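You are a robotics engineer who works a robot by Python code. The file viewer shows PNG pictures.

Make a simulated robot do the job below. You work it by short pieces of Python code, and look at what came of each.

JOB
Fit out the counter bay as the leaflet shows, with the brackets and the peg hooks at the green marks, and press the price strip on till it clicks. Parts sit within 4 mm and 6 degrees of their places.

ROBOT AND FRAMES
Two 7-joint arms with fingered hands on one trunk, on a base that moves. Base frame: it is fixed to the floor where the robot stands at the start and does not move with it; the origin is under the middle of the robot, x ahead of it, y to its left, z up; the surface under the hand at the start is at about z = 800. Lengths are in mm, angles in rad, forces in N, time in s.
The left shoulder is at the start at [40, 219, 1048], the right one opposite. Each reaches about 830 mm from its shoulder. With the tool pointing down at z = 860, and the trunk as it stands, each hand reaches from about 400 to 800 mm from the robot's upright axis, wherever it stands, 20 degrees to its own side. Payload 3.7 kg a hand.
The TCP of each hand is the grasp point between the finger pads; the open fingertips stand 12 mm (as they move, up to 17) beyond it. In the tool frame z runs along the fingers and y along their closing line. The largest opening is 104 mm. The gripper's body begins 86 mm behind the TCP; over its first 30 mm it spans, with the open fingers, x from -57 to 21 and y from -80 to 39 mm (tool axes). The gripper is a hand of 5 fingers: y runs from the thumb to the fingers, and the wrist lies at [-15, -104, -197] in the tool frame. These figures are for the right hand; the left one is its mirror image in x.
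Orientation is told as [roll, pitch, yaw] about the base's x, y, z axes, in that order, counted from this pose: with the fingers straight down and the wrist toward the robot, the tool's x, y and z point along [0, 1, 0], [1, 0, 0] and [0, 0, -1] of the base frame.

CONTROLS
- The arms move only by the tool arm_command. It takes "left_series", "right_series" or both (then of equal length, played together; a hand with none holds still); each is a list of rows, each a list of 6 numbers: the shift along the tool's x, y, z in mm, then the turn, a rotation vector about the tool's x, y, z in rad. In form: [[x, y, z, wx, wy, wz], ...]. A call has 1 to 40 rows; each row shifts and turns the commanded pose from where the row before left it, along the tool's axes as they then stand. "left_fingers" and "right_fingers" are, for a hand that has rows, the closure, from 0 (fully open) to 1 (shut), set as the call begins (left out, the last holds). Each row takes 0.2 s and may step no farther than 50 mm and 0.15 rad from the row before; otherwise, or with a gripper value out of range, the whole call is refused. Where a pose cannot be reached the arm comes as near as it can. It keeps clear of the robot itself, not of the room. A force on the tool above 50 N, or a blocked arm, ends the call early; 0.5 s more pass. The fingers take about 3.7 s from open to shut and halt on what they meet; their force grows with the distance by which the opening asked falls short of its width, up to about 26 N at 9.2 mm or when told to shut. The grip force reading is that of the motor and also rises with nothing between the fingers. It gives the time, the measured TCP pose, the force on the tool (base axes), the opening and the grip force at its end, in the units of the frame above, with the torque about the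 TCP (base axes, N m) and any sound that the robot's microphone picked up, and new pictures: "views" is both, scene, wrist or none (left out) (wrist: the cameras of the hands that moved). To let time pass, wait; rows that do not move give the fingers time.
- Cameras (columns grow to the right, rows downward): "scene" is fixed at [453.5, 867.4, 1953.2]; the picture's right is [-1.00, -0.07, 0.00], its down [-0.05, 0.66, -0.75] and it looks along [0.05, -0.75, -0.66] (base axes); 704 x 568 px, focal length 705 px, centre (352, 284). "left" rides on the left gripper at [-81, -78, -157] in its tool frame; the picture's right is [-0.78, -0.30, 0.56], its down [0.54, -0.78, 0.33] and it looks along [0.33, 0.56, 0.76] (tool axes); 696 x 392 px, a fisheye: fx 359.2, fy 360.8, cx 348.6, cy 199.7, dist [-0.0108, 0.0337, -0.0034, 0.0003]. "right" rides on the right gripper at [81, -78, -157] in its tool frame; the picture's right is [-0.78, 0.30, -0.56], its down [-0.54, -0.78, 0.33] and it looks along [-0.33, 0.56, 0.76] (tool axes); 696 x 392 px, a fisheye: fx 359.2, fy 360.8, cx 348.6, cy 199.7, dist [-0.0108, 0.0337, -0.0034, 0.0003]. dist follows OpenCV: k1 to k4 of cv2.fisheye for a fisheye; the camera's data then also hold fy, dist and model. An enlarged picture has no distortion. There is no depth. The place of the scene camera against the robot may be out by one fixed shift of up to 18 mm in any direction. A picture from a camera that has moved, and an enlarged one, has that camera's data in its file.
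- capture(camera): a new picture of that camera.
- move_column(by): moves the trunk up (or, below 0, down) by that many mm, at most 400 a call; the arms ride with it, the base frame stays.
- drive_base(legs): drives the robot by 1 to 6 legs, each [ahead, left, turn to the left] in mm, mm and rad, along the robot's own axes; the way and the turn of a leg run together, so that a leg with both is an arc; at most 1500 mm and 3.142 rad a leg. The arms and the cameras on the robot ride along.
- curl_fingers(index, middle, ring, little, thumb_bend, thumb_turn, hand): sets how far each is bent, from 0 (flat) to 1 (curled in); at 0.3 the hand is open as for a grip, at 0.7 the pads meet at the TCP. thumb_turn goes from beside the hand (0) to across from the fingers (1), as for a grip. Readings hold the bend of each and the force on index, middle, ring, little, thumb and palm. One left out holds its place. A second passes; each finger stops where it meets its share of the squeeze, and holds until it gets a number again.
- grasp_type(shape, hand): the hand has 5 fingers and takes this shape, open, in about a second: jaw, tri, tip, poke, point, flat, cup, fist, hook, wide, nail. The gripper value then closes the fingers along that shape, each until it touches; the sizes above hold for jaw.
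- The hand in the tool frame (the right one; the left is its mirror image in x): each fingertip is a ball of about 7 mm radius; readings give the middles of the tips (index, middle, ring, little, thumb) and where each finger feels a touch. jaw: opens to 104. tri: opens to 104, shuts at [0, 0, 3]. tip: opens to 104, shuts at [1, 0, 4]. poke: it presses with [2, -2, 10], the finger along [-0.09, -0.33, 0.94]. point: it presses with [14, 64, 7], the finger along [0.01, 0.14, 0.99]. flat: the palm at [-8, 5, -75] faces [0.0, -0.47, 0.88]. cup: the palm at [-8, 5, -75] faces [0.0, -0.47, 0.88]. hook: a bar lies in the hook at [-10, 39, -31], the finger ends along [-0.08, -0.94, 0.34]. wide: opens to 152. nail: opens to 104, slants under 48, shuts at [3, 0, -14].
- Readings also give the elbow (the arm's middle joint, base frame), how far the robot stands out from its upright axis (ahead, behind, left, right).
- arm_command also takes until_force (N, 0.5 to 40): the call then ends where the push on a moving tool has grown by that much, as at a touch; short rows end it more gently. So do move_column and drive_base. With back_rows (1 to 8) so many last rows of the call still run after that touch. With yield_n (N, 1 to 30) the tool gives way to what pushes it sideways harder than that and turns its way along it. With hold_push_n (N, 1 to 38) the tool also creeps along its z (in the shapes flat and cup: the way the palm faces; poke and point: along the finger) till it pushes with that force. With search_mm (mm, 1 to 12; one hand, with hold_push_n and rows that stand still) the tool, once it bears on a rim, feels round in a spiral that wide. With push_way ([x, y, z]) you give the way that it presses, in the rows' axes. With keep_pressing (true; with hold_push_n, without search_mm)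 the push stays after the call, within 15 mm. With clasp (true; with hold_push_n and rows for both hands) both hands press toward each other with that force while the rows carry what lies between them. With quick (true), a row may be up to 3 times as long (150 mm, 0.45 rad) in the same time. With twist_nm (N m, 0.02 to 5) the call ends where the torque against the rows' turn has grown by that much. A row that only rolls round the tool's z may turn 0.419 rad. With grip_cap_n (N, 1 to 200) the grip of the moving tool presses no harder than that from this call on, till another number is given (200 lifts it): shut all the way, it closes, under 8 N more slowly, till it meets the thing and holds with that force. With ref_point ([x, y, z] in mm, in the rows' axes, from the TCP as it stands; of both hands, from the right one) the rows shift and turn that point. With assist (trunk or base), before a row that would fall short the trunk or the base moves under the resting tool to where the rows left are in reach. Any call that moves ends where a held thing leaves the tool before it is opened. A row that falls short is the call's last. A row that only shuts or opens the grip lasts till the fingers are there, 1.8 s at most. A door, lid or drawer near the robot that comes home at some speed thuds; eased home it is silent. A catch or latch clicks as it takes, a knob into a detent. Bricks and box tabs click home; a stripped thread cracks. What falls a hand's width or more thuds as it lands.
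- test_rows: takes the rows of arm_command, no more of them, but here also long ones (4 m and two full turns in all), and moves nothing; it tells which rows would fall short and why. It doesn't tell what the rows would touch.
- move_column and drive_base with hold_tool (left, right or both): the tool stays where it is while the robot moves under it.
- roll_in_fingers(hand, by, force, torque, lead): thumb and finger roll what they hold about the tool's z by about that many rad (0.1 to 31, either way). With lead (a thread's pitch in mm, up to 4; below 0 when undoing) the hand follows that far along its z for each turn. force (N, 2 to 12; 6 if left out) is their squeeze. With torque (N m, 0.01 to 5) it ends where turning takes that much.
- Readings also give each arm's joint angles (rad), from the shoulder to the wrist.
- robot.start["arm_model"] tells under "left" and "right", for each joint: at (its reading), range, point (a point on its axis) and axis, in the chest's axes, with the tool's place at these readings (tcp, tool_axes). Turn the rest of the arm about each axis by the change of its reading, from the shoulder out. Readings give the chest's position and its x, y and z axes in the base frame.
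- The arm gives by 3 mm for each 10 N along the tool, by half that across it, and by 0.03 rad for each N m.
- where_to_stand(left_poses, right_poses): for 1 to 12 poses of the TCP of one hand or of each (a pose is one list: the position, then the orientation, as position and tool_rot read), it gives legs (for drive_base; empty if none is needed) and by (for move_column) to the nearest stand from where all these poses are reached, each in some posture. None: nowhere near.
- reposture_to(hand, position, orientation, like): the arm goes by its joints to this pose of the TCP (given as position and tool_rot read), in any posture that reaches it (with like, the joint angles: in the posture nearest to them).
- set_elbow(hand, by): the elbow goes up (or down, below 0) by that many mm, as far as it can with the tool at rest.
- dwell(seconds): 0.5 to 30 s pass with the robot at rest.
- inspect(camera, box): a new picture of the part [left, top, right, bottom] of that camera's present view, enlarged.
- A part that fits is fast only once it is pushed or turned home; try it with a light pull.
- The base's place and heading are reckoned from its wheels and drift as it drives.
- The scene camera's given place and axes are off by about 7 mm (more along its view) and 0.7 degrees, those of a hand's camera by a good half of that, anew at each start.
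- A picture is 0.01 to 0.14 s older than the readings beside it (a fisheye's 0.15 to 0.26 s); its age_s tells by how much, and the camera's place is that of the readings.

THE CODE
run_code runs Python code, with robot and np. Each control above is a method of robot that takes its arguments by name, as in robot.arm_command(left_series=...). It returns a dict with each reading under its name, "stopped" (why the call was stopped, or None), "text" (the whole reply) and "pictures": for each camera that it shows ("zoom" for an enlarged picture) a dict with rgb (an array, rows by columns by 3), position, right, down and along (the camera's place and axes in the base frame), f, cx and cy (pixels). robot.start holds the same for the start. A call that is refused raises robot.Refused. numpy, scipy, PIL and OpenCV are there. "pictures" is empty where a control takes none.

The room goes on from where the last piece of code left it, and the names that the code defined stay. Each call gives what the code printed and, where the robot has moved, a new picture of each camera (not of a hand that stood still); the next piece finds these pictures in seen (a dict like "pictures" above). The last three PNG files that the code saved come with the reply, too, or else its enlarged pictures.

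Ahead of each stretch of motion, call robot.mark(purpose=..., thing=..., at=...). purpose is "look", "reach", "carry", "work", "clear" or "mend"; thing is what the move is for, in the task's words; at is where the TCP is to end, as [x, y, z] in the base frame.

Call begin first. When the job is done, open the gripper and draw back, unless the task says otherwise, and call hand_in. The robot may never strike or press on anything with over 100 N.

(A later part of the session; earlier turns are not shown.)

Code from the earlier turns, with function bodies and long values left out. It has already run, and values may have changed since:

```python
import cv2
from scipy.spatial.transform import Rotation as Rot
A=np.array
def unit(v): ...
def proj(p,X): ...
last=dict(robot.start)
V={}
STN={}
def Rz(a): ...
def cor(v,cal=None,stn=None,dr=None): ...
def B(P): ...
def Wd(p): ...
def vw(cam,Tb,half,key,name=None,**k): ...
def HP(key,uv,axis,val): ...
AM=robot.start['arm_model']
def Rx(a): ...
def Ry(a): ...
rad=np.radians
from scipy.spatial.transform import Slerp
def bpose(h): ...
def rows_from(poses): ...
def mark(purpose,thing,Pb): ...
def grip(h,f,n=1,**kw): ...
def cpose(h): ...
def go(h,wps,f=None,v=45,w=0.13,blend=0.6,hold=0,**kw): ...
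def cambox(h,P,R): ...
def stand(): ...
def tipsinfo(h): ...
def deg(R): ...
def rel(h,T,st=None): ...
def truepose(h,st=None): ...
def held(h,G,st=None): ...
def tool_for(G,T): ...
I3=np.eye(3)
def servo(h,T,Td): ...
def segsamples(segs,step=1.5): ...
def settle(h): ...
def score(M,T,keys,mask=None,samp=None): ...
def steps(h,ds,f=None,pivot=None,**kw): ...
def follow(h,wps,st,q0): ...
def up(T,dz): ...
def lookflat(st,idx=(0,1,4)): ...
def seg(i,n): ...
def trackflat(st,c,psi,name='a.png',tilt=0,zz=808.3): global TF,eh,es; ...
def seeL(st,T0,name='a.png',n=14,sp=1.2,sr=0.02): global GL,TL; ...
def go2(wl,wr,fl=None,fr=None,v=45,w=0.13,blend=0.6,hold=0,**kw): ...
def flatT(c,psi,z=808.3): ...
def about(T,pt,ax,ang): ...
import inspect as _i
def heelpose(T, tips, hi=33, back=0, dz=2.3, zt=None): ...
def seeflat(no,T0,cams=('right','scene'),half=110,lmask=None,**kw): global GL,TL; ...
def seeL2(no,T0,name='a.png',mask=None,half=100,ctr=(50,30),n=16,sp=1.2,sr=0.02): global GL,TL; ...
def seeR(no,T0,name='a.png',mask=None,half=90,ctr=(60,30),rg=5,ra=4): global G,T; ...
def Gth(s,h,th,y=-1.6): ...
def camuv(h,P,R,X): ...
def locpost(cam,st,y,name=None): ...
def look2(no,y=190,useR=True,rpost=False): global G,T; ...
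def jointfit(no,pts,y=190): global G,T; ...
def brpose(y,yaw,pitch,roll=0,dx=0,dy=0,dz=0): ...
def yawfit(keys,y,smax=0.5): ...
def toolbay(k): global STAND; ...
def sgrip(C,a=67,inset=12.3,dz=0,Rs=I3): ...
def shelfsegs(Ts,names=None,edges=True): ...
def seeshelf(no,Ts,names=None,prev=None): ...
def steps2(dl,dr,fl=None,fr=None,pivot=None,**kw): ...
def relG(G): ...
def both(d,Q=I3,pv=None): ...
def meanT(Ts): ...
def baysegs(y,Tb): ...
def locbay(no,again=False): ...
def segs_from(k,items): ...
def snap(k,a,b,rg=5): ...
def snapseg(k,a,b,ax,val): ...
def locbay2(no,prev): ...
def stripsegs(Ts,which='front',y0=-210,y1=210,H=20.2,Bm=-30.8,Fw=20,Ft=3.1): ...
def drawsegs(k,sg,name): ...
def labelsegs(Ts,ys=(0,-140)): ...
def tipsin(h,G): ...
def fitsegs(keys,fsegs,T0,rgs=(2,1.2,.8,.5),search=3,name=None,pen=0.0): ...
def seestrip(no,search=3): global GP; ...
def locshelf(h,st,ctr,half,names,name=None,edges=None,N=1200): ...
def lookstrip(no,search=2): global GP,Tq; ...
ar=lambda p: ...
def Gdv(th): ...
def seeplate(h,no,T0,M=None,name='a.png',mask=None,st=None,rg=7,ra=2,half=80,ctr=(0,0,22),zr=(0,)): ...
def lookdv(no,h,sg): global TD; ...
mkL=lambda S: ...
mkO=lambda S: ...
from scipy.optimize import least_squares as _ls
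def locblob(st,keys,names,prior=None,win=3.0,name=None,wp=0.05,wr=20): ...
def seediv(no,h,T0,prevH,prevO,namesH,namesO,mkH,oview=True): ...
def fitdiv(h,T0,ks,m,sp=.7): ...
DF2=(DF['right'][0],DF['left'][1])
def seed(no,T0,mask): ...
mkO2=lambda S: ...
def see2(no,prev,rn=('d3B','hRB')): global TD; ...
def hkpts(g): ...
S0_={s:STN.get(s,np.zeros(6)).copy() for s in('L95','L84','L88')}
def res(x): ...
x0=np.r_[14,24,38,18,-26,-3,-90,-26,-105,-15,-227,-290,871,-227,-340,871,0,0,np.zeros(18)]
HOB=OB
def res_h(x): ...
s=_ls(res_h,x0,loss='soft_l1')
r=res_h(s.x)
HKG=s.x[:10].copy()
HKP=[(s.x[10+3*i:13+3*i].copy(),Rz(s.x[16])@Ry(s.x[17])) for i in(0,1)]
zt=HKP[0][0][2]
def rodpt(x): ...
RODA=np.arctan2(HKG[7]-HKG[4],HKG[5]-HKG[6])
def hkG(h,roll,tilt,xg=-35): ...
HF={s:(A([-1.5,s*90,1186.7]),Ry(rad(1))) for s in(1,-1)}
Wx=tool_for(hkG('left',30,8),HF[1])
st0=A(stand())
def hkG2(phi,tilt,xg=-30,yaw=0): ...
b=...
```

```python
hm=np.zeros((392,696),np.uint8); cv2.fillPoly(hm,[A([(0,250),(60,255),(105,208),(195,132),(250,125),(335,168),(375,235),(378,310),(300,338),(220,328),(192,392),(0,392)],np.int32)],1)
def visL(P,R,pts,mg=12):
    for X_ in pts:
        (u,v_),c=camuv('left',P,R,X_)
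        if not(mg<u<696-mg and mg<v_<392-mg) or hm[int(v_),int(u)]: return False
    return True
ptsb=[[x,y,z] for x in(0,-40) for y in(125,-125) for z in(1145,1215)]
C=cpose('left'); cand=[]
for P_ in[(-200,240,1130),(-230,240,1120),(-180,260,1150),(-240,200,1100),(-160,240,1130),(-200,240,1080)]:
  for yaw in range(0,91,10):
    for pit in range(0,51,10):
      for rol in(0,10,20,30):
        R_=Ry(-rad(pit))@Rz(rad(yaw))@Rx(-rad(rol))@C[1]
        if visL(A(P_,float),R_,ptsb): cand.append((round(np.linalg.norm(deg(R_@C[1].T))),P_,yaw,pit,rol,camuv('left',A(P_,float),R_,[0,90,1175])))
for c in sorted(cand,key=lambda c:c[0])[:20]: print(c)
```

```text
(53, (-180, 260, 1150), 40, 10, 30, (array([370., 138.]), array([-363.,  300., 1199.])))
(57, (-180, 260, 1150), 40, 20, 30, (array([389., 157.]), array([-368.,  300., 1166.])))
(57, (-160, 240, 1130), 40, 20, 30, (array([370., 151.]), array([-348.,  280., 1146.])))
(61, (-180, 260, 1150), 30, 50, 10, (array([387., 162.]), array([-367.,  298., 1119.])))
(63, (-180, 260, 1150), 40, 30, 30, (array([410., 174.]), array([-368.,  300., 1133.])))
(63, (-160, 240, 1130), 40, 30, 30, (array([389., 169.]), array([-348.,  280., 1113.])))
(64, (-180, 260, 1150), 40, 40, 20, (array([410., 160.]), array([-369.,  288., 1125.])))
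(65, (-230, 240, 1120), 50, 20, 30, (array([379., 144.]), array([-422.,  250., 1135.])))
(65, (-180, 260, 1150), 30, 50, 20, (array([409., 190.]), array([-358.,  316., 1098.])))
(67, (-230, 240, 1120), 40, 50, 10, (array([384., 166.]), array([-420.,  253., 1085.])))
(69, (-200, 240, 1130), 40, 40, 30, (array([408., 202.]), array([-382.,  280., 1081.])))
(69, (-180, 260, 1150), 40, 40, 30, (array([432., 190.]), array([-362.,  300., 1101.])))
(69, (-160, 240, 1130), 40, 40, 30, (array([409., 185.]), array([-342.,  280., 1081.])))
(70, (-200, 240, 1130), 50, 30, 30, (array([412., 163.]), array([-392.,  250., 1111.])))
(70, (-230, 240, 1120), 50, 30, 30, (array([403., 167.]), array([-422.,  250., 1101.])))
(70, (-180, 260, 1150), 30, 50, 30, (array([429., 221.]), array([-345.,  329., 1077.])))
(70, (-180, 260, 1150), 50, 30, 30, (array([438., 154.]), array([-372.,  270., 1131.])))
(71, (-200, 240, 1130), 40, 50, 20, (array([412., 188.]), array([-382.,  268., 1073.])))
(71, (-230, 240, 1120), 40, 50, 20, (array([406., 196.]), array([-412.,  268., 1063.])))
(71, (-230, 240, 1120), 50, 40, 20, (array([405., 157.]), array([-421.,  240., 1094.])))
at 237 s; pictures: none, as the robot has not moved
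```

```python
PK=(A([-170,260,1140.]),Ry(-rad(30))@Rz(rad(45))@Rx(-rad(30))@C[1]); print(visL(*PK,ptsb))
pl=[up(C,40),(A([-115,10,1125.]),Slerp([0,1],Rot.from_matrix([C[1],PK[1]]))(0.25).as_matrix()),PK]
o=follow('left',pl,stand(),last['left_joint angles']); print([(round(a,3),round(b,2),d.round(0)) for a,b,c,d in o])
r=robot.test_rows(left_series=rows_from([bpose('left')]+pl)); print(r['text'])
if r['text'].startswith('every row'):
    mark('clear','second divider',PK[0]); grip('left',0.8)
    go('left',pl[:1],v=16); go('left',pl[1:])
    settle('left'); vw('left',[0,0,1120],200,'L96_bay','a.png',N=1200)
    vw('right',DF2[0]+[0,-20,10],100,'R96_dv','b.png',N=900)
```

```text
True
[(np.float64(0.0), np.float64(0.68), array([-276.,  268., 1179.])), (np.float64(0.0), np.float64(0.77), array([-324.,  381., 1163.])), (np.float64(0.022), np.float64(0.26), array([-612.,  518., 1199.]))]
every row is in reach
left fingertips at the last pose, as now bent (base frame): [[589.0, -207.0, 1139.0], [601.0, -197.0, 1148.0], [564.0, -143.0, 1177.0], [569.0, -132.0, 1181.0], [593.0, -194.0, 1133.0]]
t 238.8 stopped:  
  left P [ -80.6  -69.8 1031.1] F [-0.   0.2  0.4] T [0.03 0.02 0.  ] w 21.2 g 0.0 ff [0.1, 0.1, 0.0, 0.0, 0.0, 0.0]
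t 240.3 stopped:  
  left P [ -81.4  -71.5 1070.1] F [-0.   0.7  0.5] T [ 0.01  0.01 -0.01] w 21.2 g 0.2 ff [0.0, 0.0, 0.0, 0.0, 0.0, 0.0]
  rows 5 rest [ -80.9  -71.9 1070.1] err [-0.7 -1.9 -0.2] [6. 4. 3.]
t 244.5 stopped:  
  left P [-170.1  257.3 1140.3] F [-0.1 -0.  -0.6] T [-0.01  0.02 -0.02] w 21.2 g 0.0 ff [0.0, 0.0, 0.1, 0.1, 0.0, 0.1]
  rows 11 rest [-168.5  257.2 1139.8] err [ 1.5 -2.8 -0.2] [ 7.  9. -1.]
at 245 s; pictures: scene, left, a.png, b.png
```

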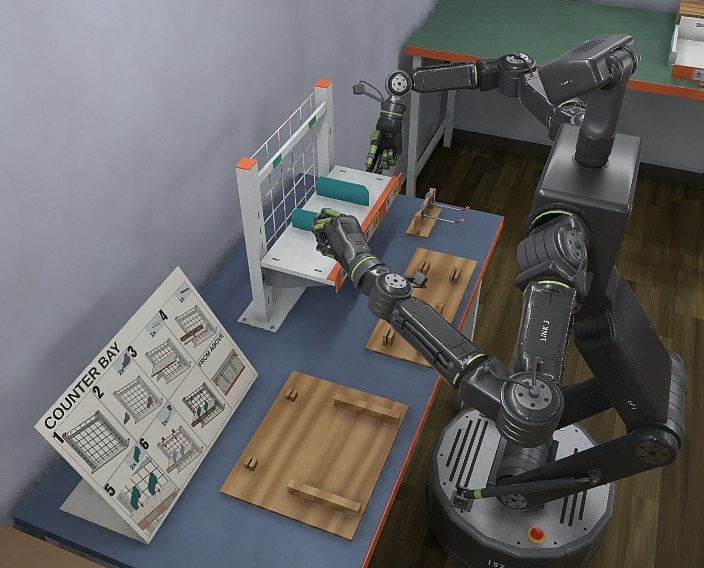

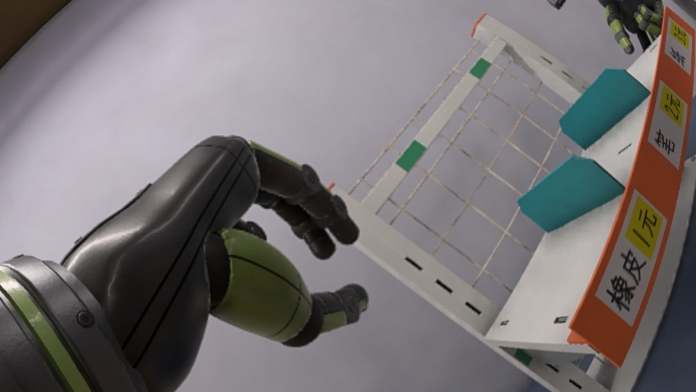

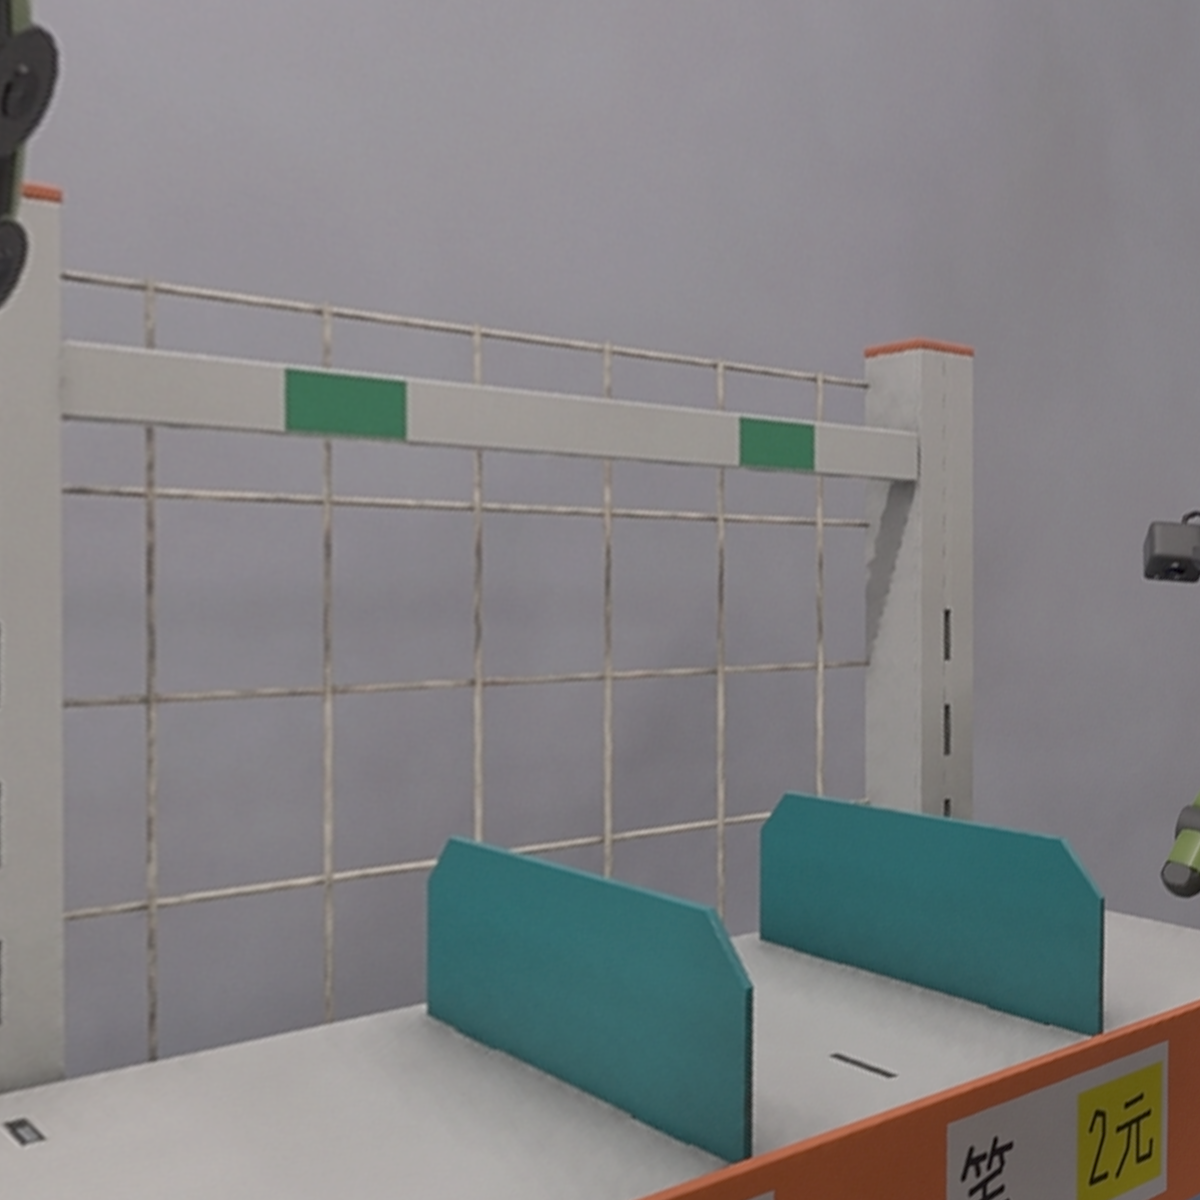

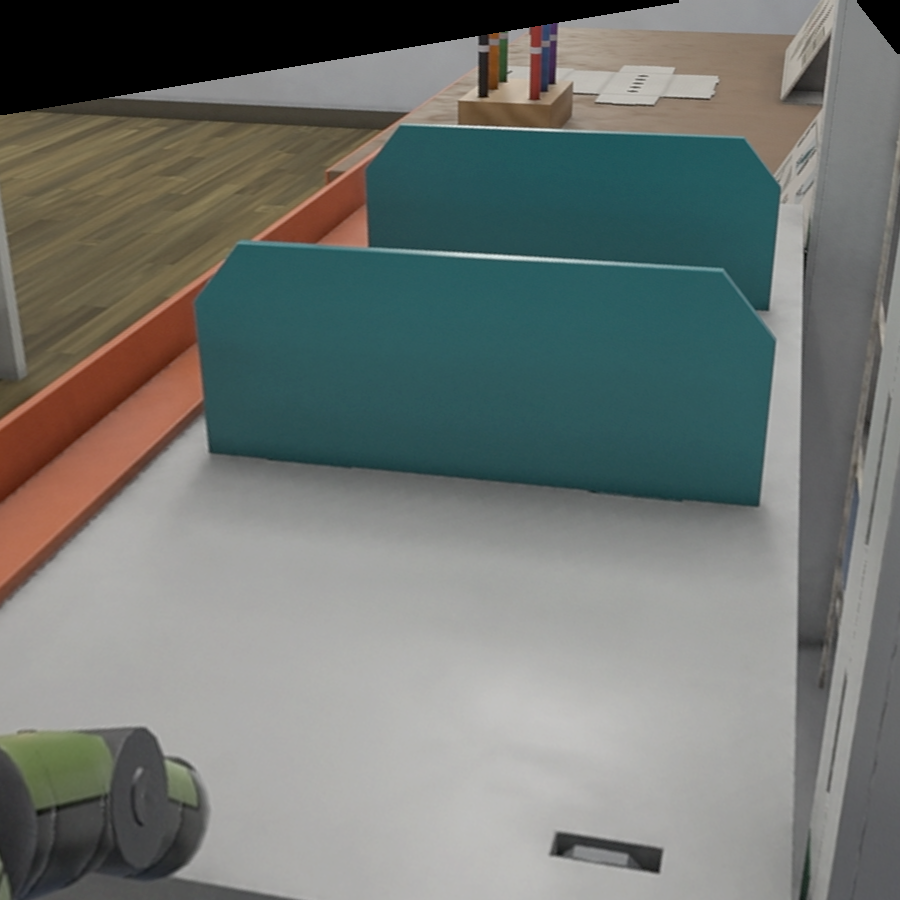

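```python
print([HP('L95_hk',uv,'z',806).round(0) for uv in[(386,557),(570,1190),(41,604)]])
tipsinfo('right'); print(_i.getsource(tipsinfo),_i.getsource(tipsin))
GK=hkG2(57,6,-30); a=tool_for(GK,HKP[1]); b=tool_for(GK,HF[1]); Cr=cpose('right')
def back(T,d): return (T[0]-T[1][:,2]*d,T[1])
pr1=[(A([-125,-290,985.]),Cr[1]),(A([-245,-385,930.]),a[1]),back(a,26)]
pr2=[a,up(a,40),(A([-255,-320,1050.]),a[1]),(A([-150,-150,1170.]),b[1]),(b[0]+[-25,0,24],b[1]),up(b,24),b]
o=follow('right',pr1+pr2,stand(),last['right_joint angles']); print([(round(a_,3),round(b_,2),d.round(0)) for a_,b_,c,d in o]); print(o[-2][2].round(2))
r=robot.test_rows(right_series=rows_from([bpose('right')]+pr1+pr2)); print(r['text'])
print(a[0],b[0],cambox('right',*b).min(0).round(0),cambox('right',*b).max(0).round(0),stand())
```

```text
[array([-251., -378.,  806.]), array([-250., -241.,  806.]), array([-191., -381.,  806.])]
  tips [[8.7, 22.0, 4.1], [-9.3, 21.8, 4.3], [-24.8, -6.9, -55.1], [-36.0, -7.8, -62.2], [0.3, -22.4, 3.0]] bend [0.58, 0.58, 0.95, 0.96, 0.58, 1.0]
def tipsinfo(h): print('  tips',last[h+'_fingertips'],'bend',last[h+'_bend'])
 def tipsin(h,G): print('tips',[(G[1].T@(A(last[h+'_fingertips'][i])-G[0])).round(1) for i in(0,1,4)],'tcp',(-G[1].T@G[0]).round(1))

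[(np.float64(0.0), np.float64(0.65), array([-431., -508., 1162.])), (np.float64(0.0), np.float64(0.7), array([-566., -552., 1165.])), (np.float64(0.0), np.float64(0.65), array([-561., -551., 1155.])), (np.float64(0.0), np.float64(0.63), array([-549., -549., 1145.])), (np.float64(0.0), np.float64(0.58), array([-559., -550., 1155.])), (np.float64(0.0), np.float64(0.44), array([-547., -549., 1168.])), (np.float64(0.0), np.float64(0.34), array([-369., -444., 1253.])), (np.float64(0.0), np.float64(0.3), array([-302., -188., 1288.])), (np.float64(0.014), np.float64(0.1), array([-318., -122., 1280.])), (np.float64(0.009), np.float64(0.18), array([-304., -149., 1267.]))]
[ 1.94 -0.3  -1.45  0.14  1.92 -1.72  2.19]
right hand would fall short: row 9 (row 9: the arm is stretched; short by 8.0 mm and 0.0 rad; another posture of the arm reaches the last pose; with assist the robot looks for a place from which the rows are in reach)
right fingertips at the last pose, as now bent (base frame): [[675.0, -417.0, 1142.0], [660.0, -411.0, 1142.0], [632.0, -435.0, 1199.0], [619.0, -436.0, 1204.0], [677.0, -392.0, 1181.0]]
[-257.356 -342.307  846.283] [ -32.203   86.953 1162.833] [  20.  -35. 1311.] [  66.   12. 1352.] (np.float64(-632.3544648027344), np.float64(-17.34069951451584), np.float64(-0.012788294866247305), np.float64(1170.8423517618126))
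at 245 s; pictures: scene
```

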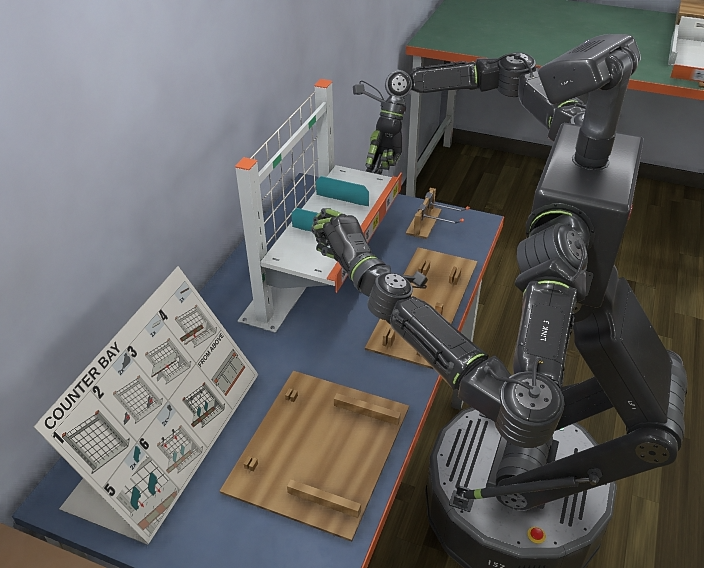

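```python
GK=hkG2(60,7,-33); a=tool_for(GK,HKP[1]); b=tool_for(GK,HF[1])
pr1=[(A([-125,-290,985.]),Cr[1]),(A([-248,-385,925.]),a[1]),back(a,28)]
pr2=[a,up(a,40),(A([-255,-320,1050.]),a[1]),(A([-150,-150,1170.]),b[1]),(b[0]+[-25,0,24],b[1]),up(b,24),b]
o=follow('right',pr1+pr2,A(stand())+[0,0,0,57],last['right_joint angles']); print([(round(a_,3),round(b_,2),d.round(0)) for a_,b_,c,d in o]); print(o[-2][2].round(2))
if max(x[0] for x in o)<0.002:
    mark('reach','peg hook',a[0]); go('right',pr1,f=0.8); settle('right')
    vw('right',[-255,-320,850],85,'R97_hk','a.png',N=1300); tipsinfo('right')
```

```text
[(np.float64(0.0), np.float64(0.76), array([-429., -505., 1198.])), (np.float64(0.0), np.float64(0.76), array([-560., -551., 1212.])), (np.float64(0.0), np.float64(0.76), array([-550., -548., 1194.])), (np.float64(0.0), np.float64(0.74), array([-539., -544., 1181.])), (np.float64(0.0), np.float64(0.67), array([-552., -548., 1196.])), (np.float64(0.0), np.float64(0.5), array([-565., -551., 1222.])), (np.float64(0.0), np.float64(0.4), array([-371., -459., 1252.])), (np.float64(0.0), np.float64(0.44), array([-287., -234., 1309.])), (np.float64(0.0), np.float64(0.36), array([-287., -204., 1305.])), (np.float64(0.0), np.float64(0.38), array([-283., -212., 1289.]))]
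[ 1.81 -0.05 -1.46  0.68  1.91 -1.51  2.43]
t 247.3 stopped:  
  right P [-263.4 -367.9  860.5] F [ 0.4 -0.1 -0.4] T [-0.02  0.    0.02] w 19.9 g 0.0 ff [0.1, 0.0, 0.0, 0.1, 0.0, 0.0]
  rows 9 rest [-266.  -367.9  859.4] err [-2.  -1.5 -0.6] [ 1.  2. -2.]
  tips [[9.6, 17.2, 3.6], [-8.6, 17.2, 4.0], [-24.8, -6.9, -55.1], [-36.1, -8.7, -61.8], [0.6, -17.6, 2.2]] bend [0.62, 0.62, 0.95, 0.96, 0.63, 1.0]
at 247 s; pictures: scene, right, a.png
```

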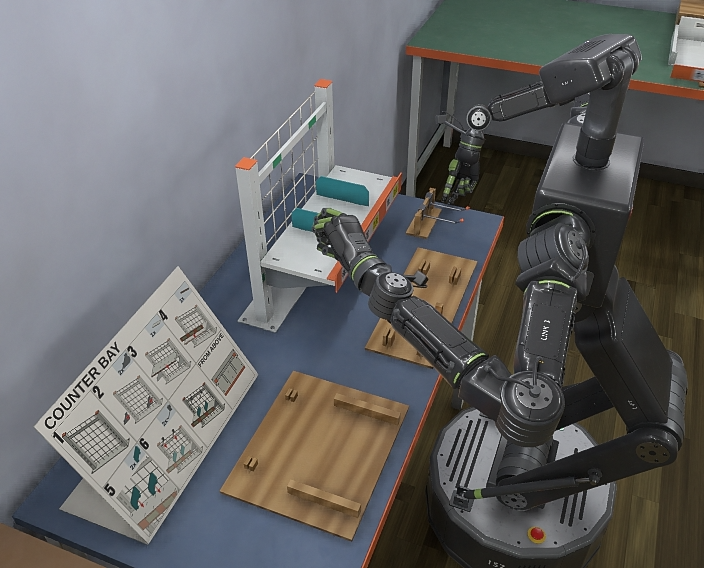

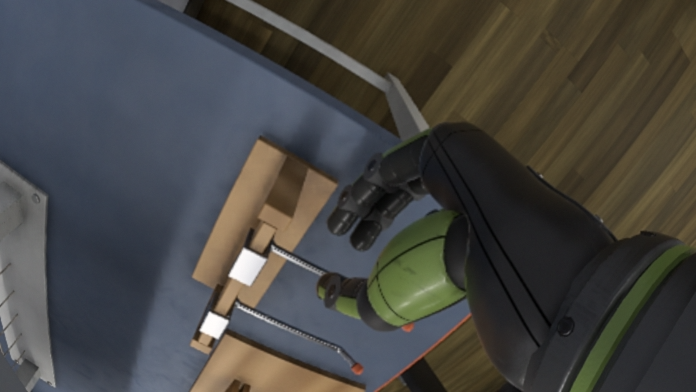

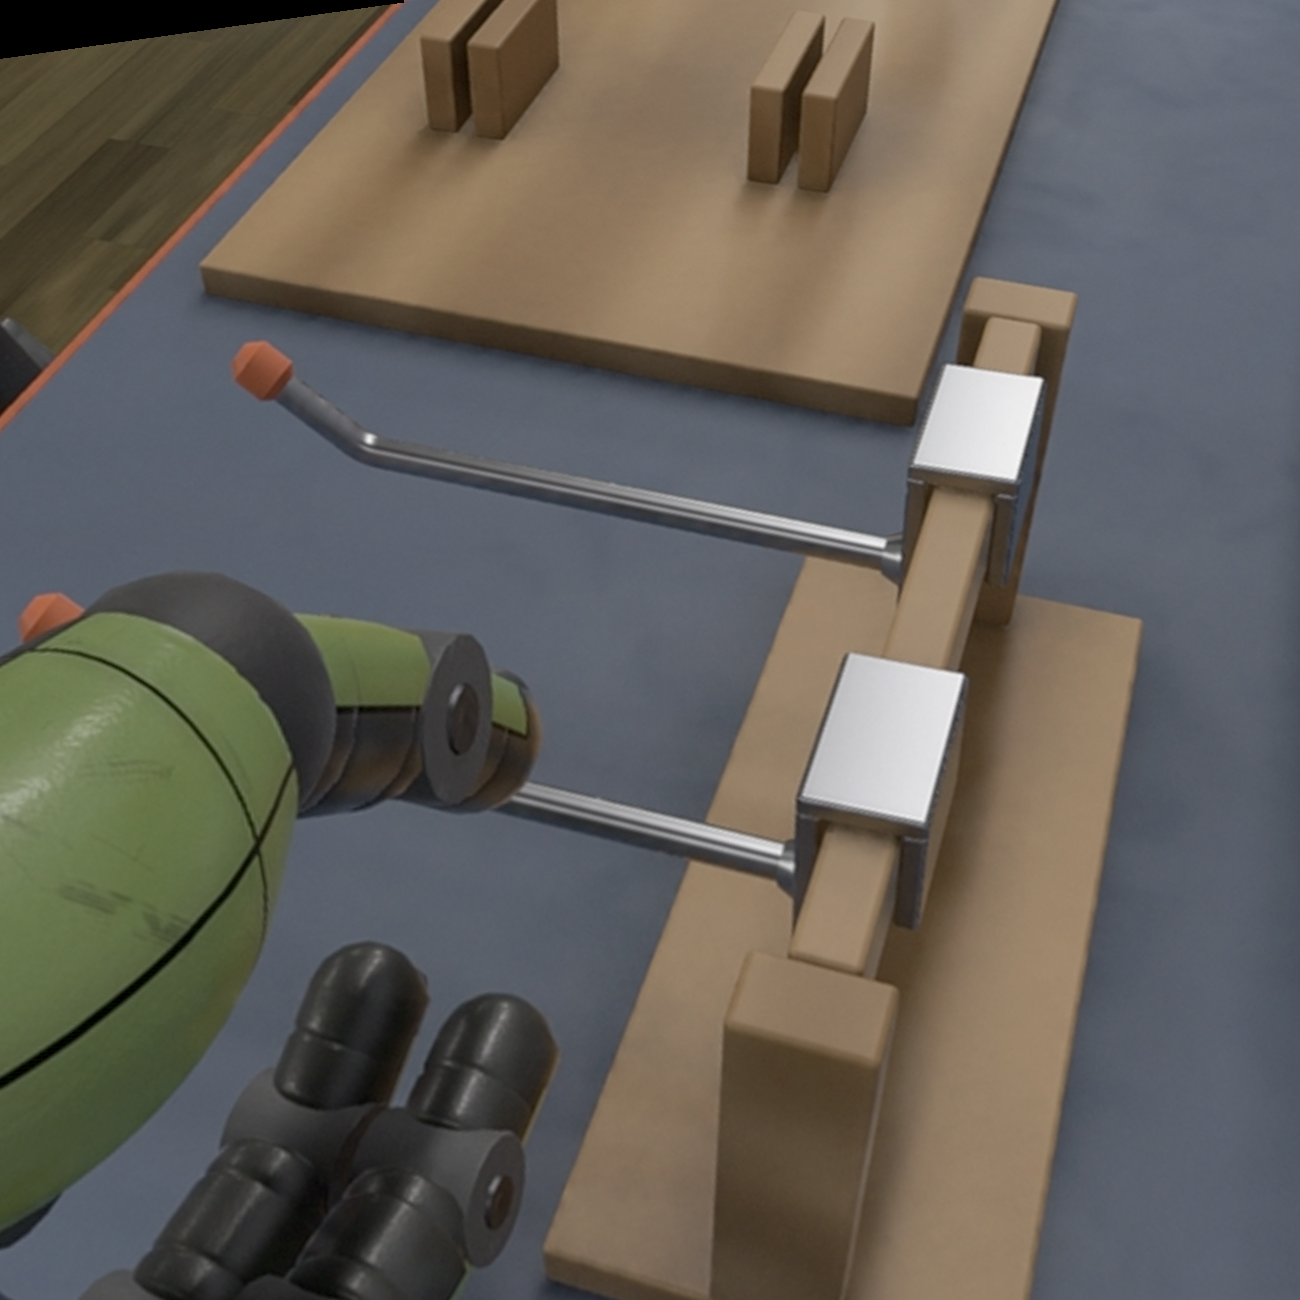

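```python
HOB['R97_hk']=[dict(fl=(944,364),bl=(1045,377),fr=(911,465),br=(1020,481),lipr=(1007,584),cone=(884,552),bend=(367,451),tip=(262,371)),
               dict(fl=(845,653),bl=(968,674),fr=(798,798),br=(929,824),lipr=(918,927),cone=(780,863))]
S0_['R97']=np.zeros(6)
s=_ls(res_h,np.r_[s.x,np.zeros(6)],loss='soft_l1'); r=res_h(s.x); print(np.abs(r).max(),r.std()); print(s.x[:10].round(2),s.x[10:16].round(1),np.degrees(s.x[16:18]).round(2),s.x[18:].round(4))
HKG=s.x[:10].copy(); HKP=[(s.x[10+3*i:13+3*i].copy(),Rz(s.x[16])@Ry(s.x[17])) for i in(0,1)]
RODA=np.arctan2(HKG[7]-HKG[4],HKG[5]-HKG[6]); GK=hkG2(60,7,-33)
def hksegs(T,k=None,rod=(-5,-87),parts='top,lip,plate,tip'):
    p={n:A(x,float) for n,x in hkpts(HKG).items()}; sg=[]
    if 'top' in parts: sg+=[(p['fl'],p['fr']),(p['fr'],p['br']),(p['br'],p['bl']),(p['bl'],p['fl'])]
    if 'lip' in parts: sg+=[(p['br'],p['lipr']),(p['bl'],p['lip']),(p['lip'],p['lipr'])]
    if 'plate' in parts: sg+=[(p['fl'],p['dl']),(p['dl'],p['dr']),(p['dr'],p['fr'])]
    if 'tip' in parts: sg+=[(p['bend'],p['tip'])]
    if rod:
        a_,b_=rodpt(rod[0]),rodpt(rod[1])
        if k: c=T[1].T@(B(cor(V[k])['position'])-T[0]); n=unit(np.cross(b_-a_,c-a_))*RODR; sg+=[(a_+n,b_+n),(a_-n,b_-n)]
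        else: sg+=[(a_,b_)]
    return [(T[0]+T[1]@a_,T[0]+T[1]@b_) for a_,b_ in sg]
RODR=2.25
drawsegs('R97_hk',hksegs(HKP[0],'R97_hk')+hksegs(HKP[1],'R97_hk'),'a.png')
def rodin(G):
    o=[]
    for xt in(9,0,-8.5):
        a_,b_=G[0]+G[1]@rodpt(-5),G[0]+G[1]@rodpt(-85); t=(xt-a_[0])/(b_[0]-a_[0]); o.append((a_+t*(b_-a_)).round(1))
        if xt==0: xg=-5-80*t
    print('rod in tool',o,'xg %.1f'%xg,'rot',deg(GK[1].T@G[1]))
Gn=rel('right',HKP[1],'R97'); rodin(Gn); rodin(GK)
Wg=servo('right',truepose('right','R97'),tool_for(GK,HKP[1])); print(Wg[0],cpose('right')[0],deg(Wg[1]@cpose('right')[1].T))
```

```text
3.535002779748235 0.8521216262391181
[  14.17   23.26   36.25   17.92  -26.15   -4.47  -87.24  -22.92 -103.3   -10.72] [-228.  -279.3  872.6 -228.3 -339.3  872.6] [-0.26 -2.76] [-0.389  0.54  -1.387 -0.009  0.     0.001 -1.239  0.15  -1.338  0.001 -0.002 -0.001  0.841 -0.563  4.615  0.001  0.002  0.     0.699 -0.129  0.426  0.002
  0.    -0.001]
rod in tool [array([ 9. , -1.9, 33. ]), array([ 0. , -1.8, 31.8]), array([-8.5, -1.7, 30.8])] xg -34.0 rot [-0.15 -0.52  0.38]
rod in tool [array([ 9. , -1. ,  4.1]), array([ 0., -1.,  3.]), array([-8.5, -1. ,  2. ])] xg -33.0 rot [0. 0. 0.]
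[-259.212 -341.181  846.451] [-264.049 -366.355  859.997] [-0.17 -0.52  0.37]
at 247 s; pictures: a.png
```

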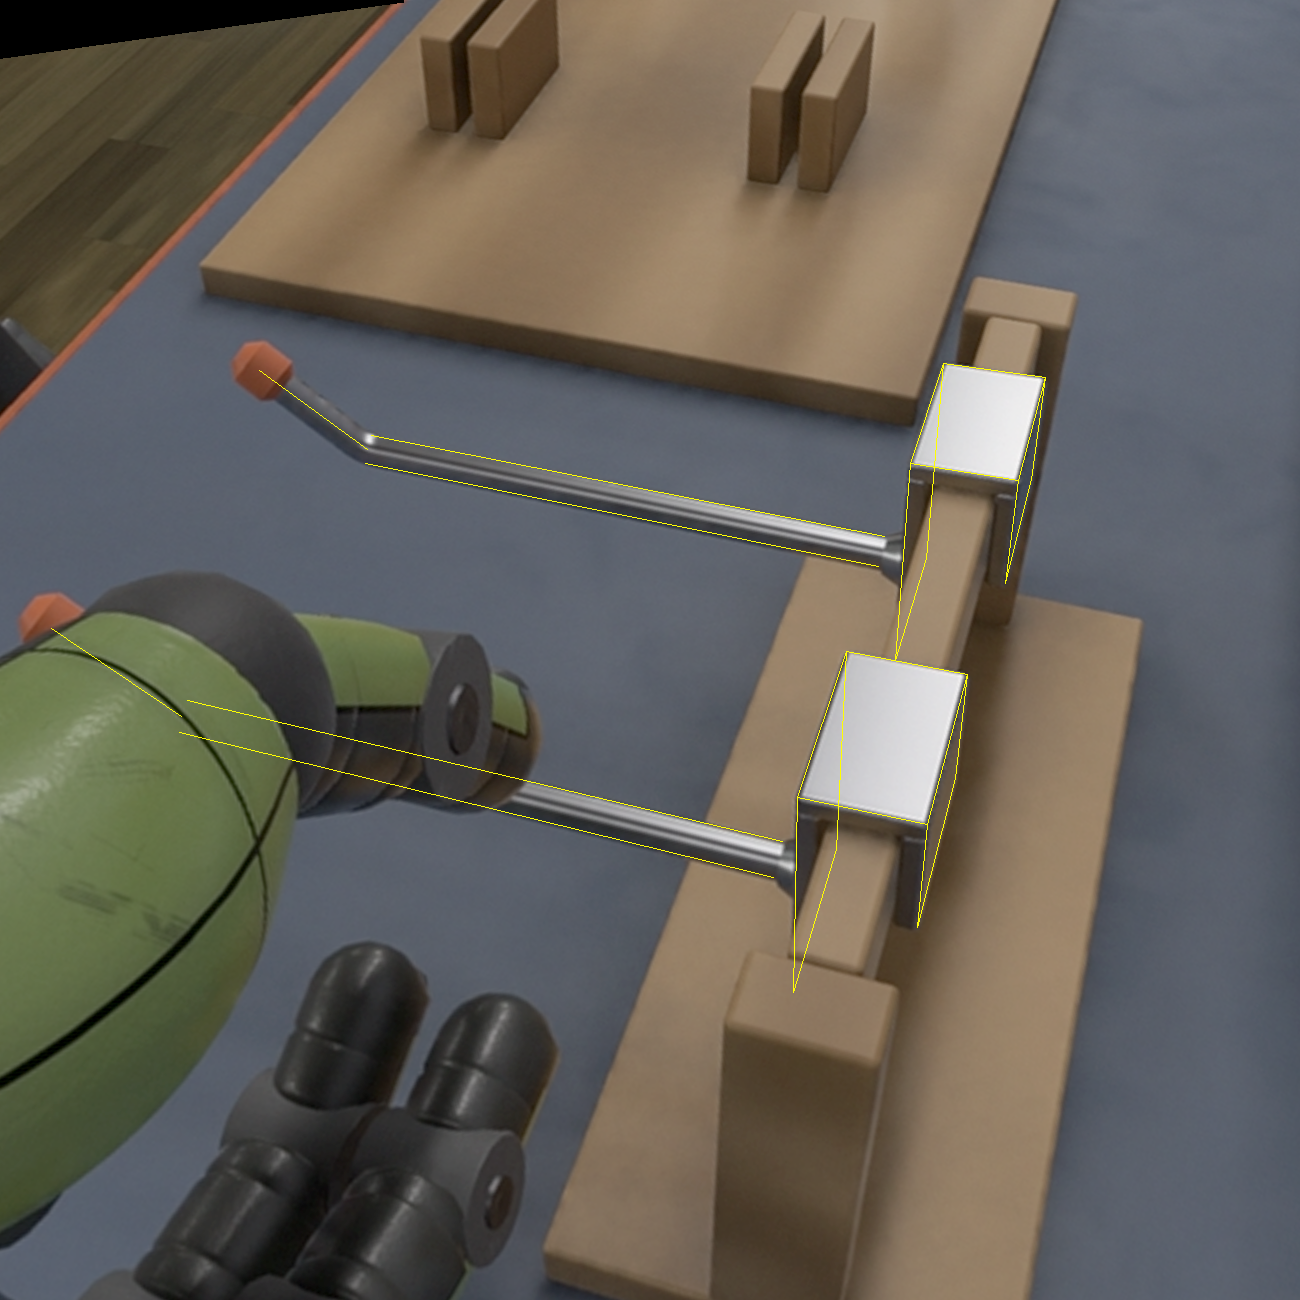

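```python
go('right',[Wg],v=9,until_force=4)
def seerail(no,prev,ids=(0,1),name='a.png'):
    st='R%d'%no; k=st+'_hk'; settle('right'); STN[st]=STN['R%d'%prev].copy(); vw('right',HKP[ids[-1]][0]+[-28,15,-20],80,k,None,N=1300)
    sg=[]
    for i in ids: sg+=hksegs(HKP[i],k,(-6,-85) if i!=ids[-1] else (-6,-18),'top')
    best=None; s0=STN[st].copy(); Rb=cor(V[k])
    SS=segsamples(sg); samp=lambda M,T,v:SS; I_=(np.zeros(3),I3); cand=[]
    for a_ in np.arange(-5,5.1,.5):
        for b_ in np.arange(-5,5.1,.5):
            STN[st]=s0+np.r_[Rb['right']*a_+Rb['down']*b_,0,0,0]; cand.append((score(None,I_,[k],None,samp),STN[st].copy()))
    STN[st]=max(cand,key=lambda c:c[0])[1]
    locedge3(st,[k],sg,(0.7,.5,.4)); drawsegs(k,sum([hksegs(HKP[i],k) for i in ids],[]),name)
    G=rel('right',HKP[ids[-1]],st); rodin(G); return G
Gn=seerail(98,97); rodin(rel('right',HKP[1],'R97'))
```

```text
t 249.0 stopped:  
  right P [-259.4 -341.3  844.8] F [0. 0. 1.] T [-0.01  0.02  0.01] w 19.9 g 0.0 ff [0.0, 0.0, 0.0, 0.0, 0.1, 0.0]
  rows 5 rest [-260.1 -341.8  844.1] err [-0.9 -0.6 -2.3] [-1.  2. -0.]
locedge R98 [163] [ 0.36 -1.38  1.9 ] [ 3.2  1.5 -2.8] med 0.087
rod in tool [array([ 9. , -1.3,  4.2]), array([-0. , -1.3,  3.1]), array([-8.5, -1.3,  2.1])] xg -32.2 rot [ 0.03 -0.03 -0.02]
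rod in tool [array([ 9. , -2.1,  2.4]), array([ 0. , -2.1,  1.3]), array([-8.5, -2.1,  0.2])] xg -32.2 rot [ 0.09 -0.   -0.11]
at 249 s; pictures: scene, right, a.png
```

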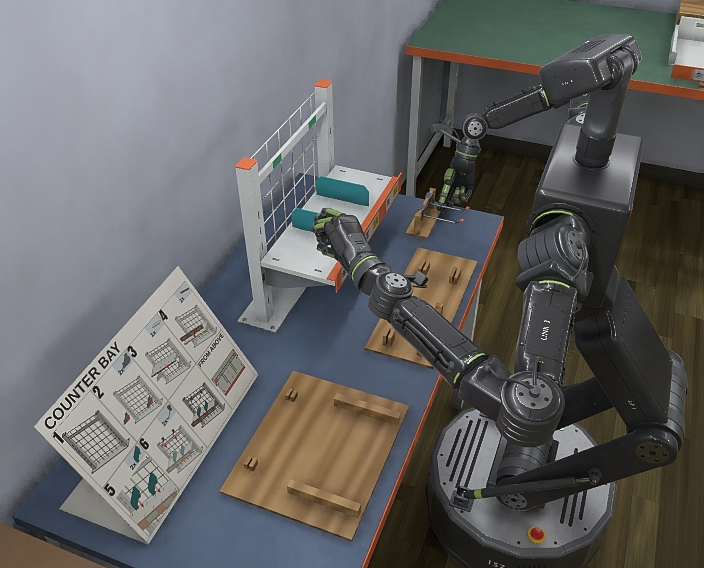

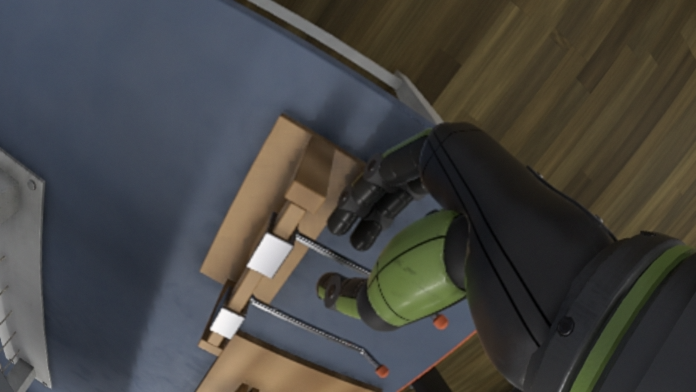

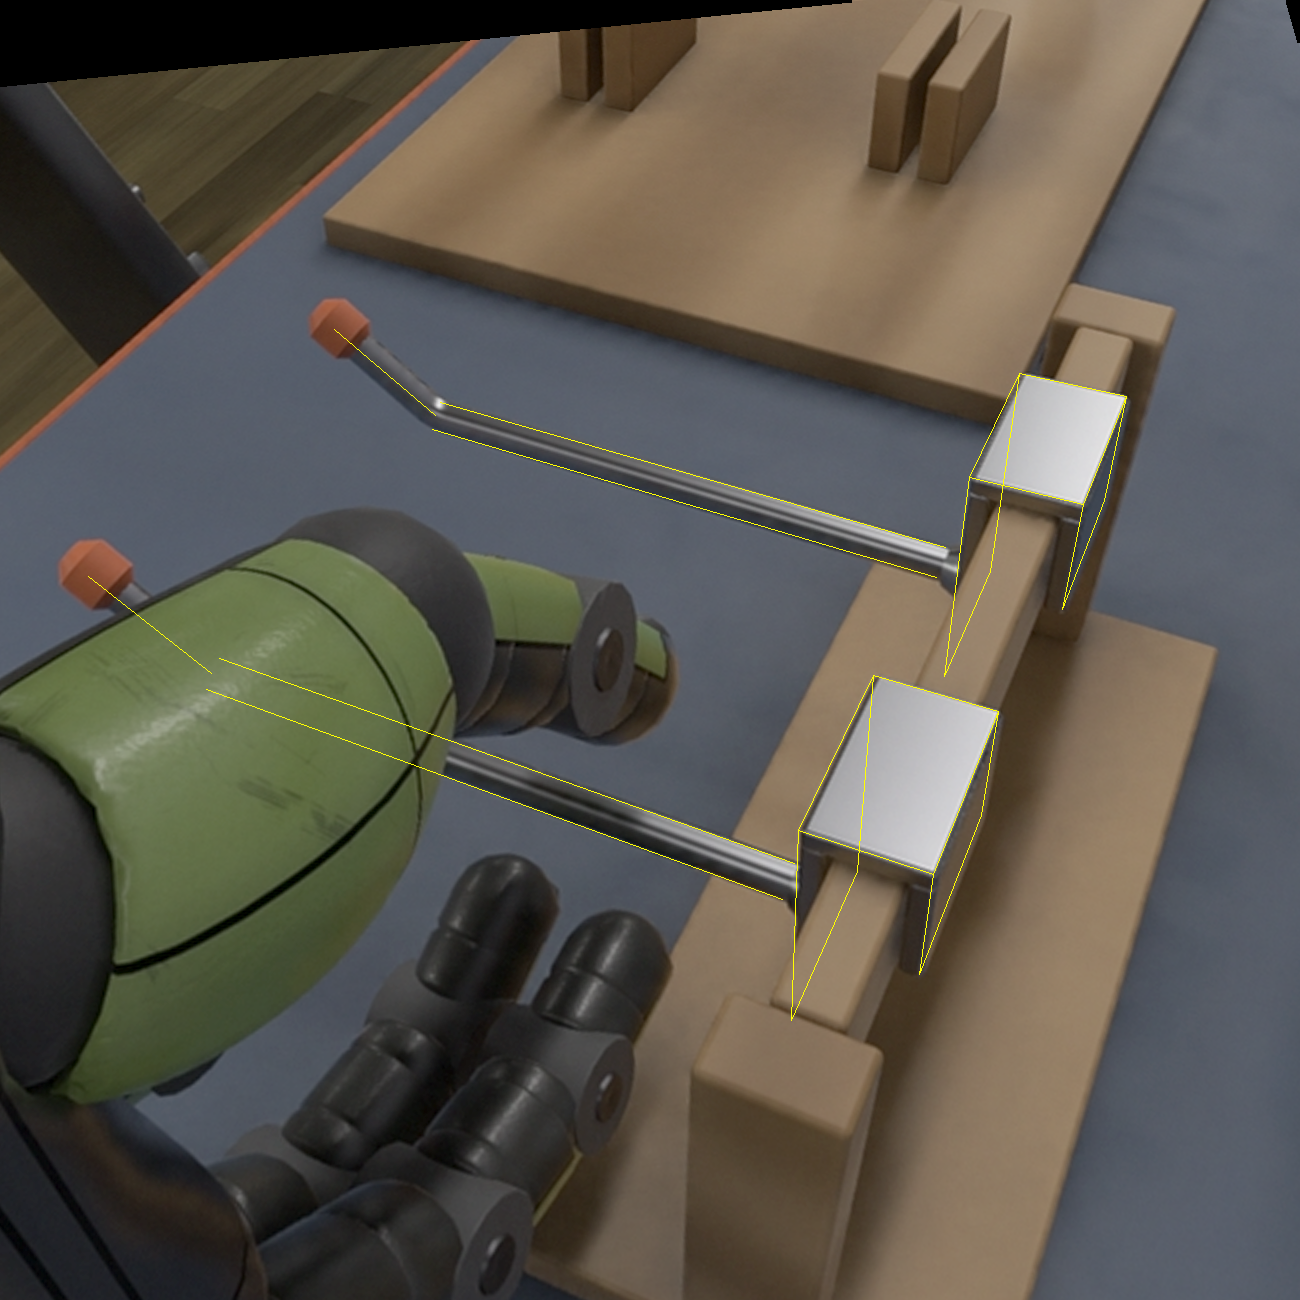

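```python
r=grip('right',1.0,grip_cap_n=10); tipsinfo('right'); settle('right')
STN['R99']=STN['R98'].copy(); vw('right',HKP[1][0]+[-28,15,-20],80,'R99_hk',None,N=1300); drawsegs('R99_hk',hksegs(HKP[0],'R99_hk')+hksegs(HKP[1],'R99_hk'),'a.png')
```

```text
t 250.7 stopped:  {'right_touch': [[9.1, 2.1, 1.9], [-9.3, 1.7, 0.4], None, None, [0.0, -3.4, 1.5]]}
  right P [-259.4 -341.4  845. ] F [-0.  -0.1  0.2] T [-0.03  0.02  0.01] w 1.6 g 9.8 ff [3.8, 4.1, 0.1, 0.0, 8.1, 0.1]
  tips [[7.8, 7.3, 4.2], [-8.7, 5.1, 3.8], [-24.8, -7.1, -59.9], [-35.8, -8.0, -65.7], [-0.1, -7.9, 3.2]] bend [0.7, 0.71, 0.98, 0.99, 0.69, 1.0]
at 251 s; pictures: scene, right, a.png
```

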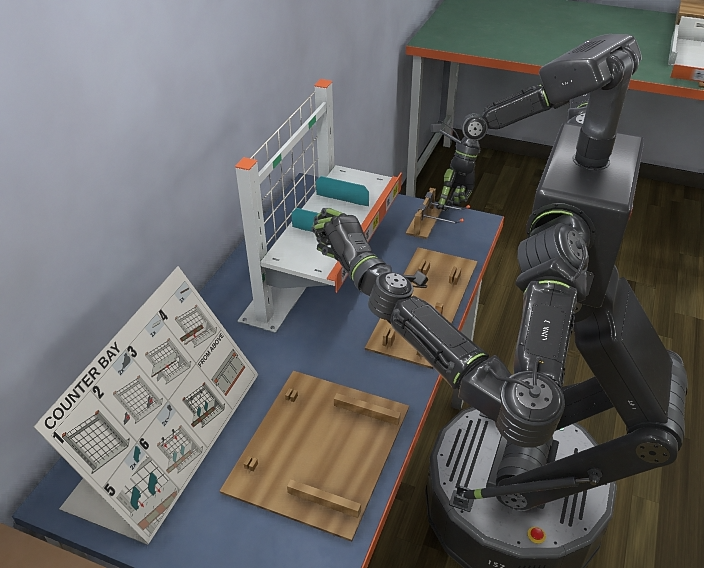

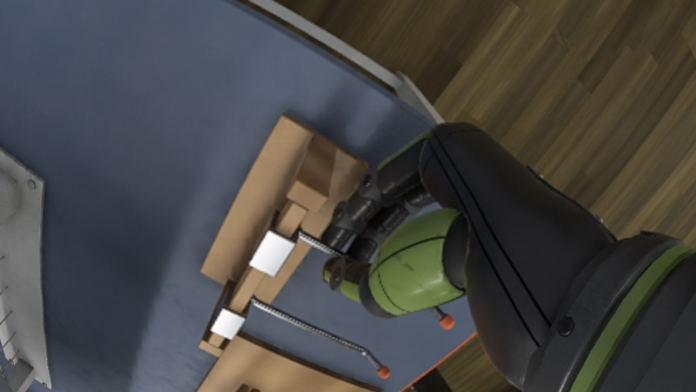

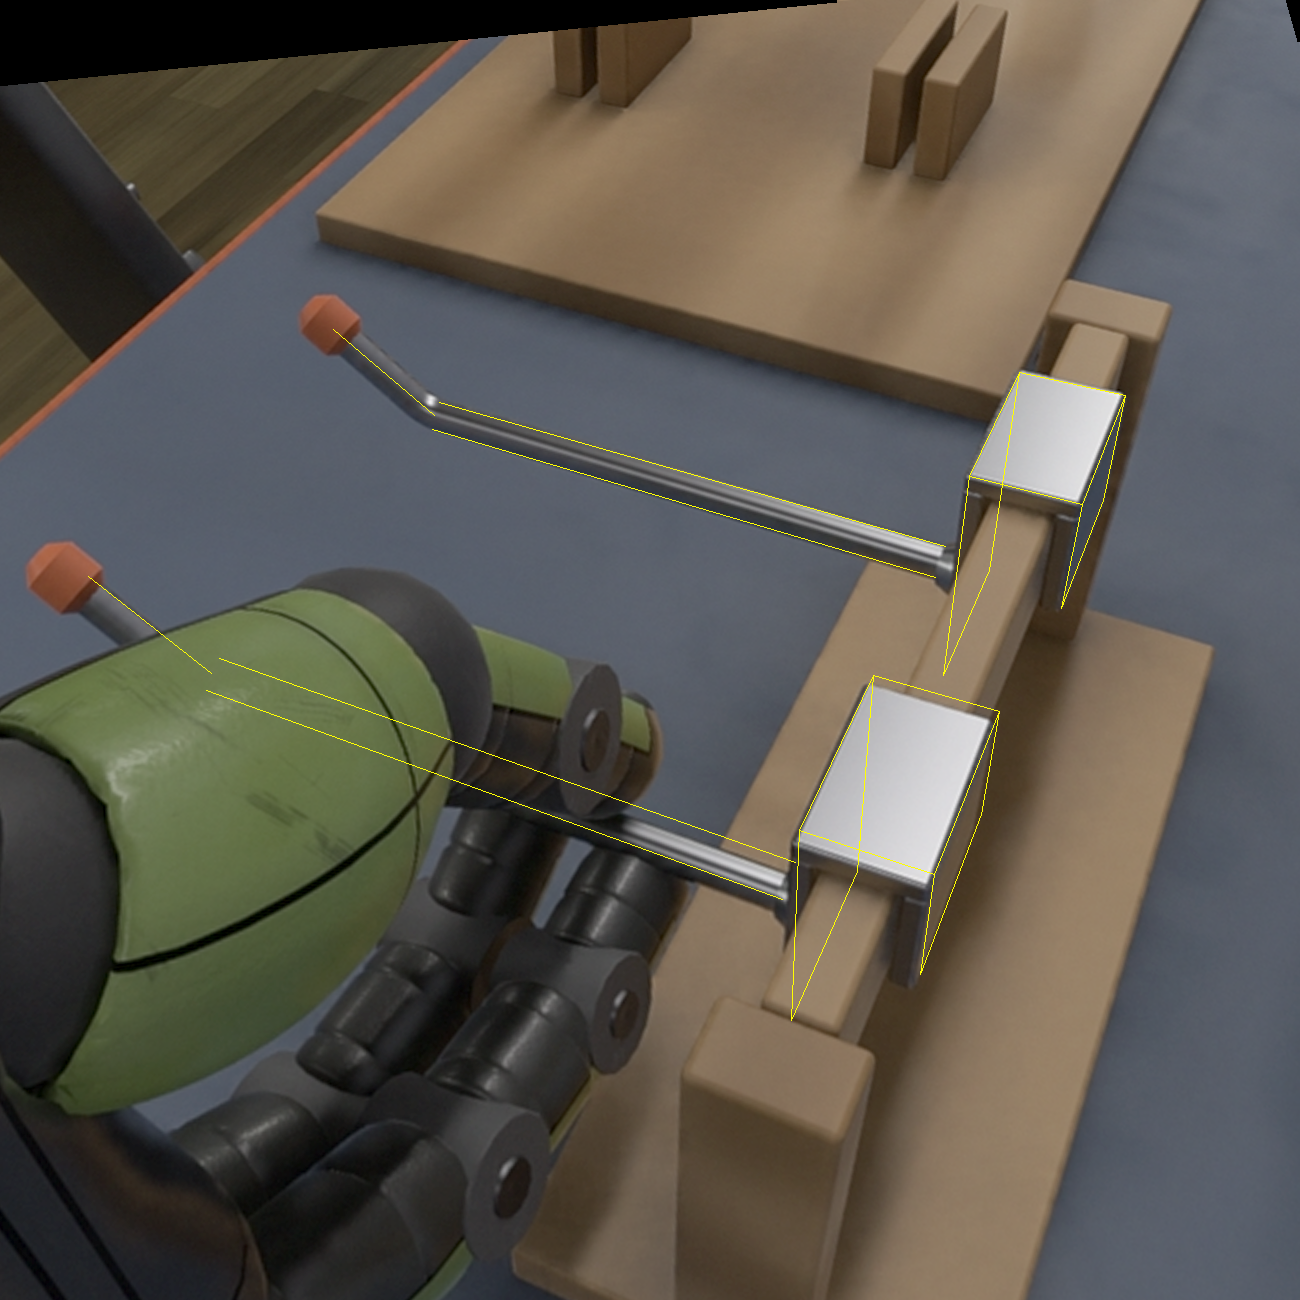

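```python
def seehook(no,G0,st0_=None,name='a.png',ctr=(-25,0,-12),half=75,parts='top',rod=(-6,-17)):
    st='R%d'%no; k=st+'_hk'; settle('right'); STN[st]=STN[st0_].copy() if st0_ else np.zeros(6); T0=held('right',G0,st)
    vw('right',T0[0]+T0[1]@A(ctr,float),half,k,None,N=1300); drawsegs(k,hksegs(T0,k),name); return T0
mark('carry','peg hook',tool_for(GK,HF[1])[0])
steps('right',[[-0.1,0,2.5]]*4,until_force=4); tipsinfo('right')
Gn=(Gn[0]+[0,0.6,-1.6],Gn[1]); T0=seehook(100,Gn,'R98')
```

```text
t 251.8 stopped:  
  right P [-260.  -343.2  857. ] F [ 0.3 -0.5  0.6] T [-0.03 -0.01  0.  ] w 1.2 g 8.0 ff [0.1, 0.0, 0.1, 0.0, 0.1, 0.1]
  rest [-261.4 -342.8  856. ] cmd [-259.6 -341.2  856.5]
  tips [[7.7, 4.6, 2.9], [-9.4, 3.2, 2.9], [-24.9, -5.6, -65.5], [-37.4, -6.3, -71.2], [1.2, -5.3, 1.2]] bend [0.71, 0.71, 1.0, 1.0, 0.72, 1.0]
at 252 s; pictures: scene, right, a.png
```

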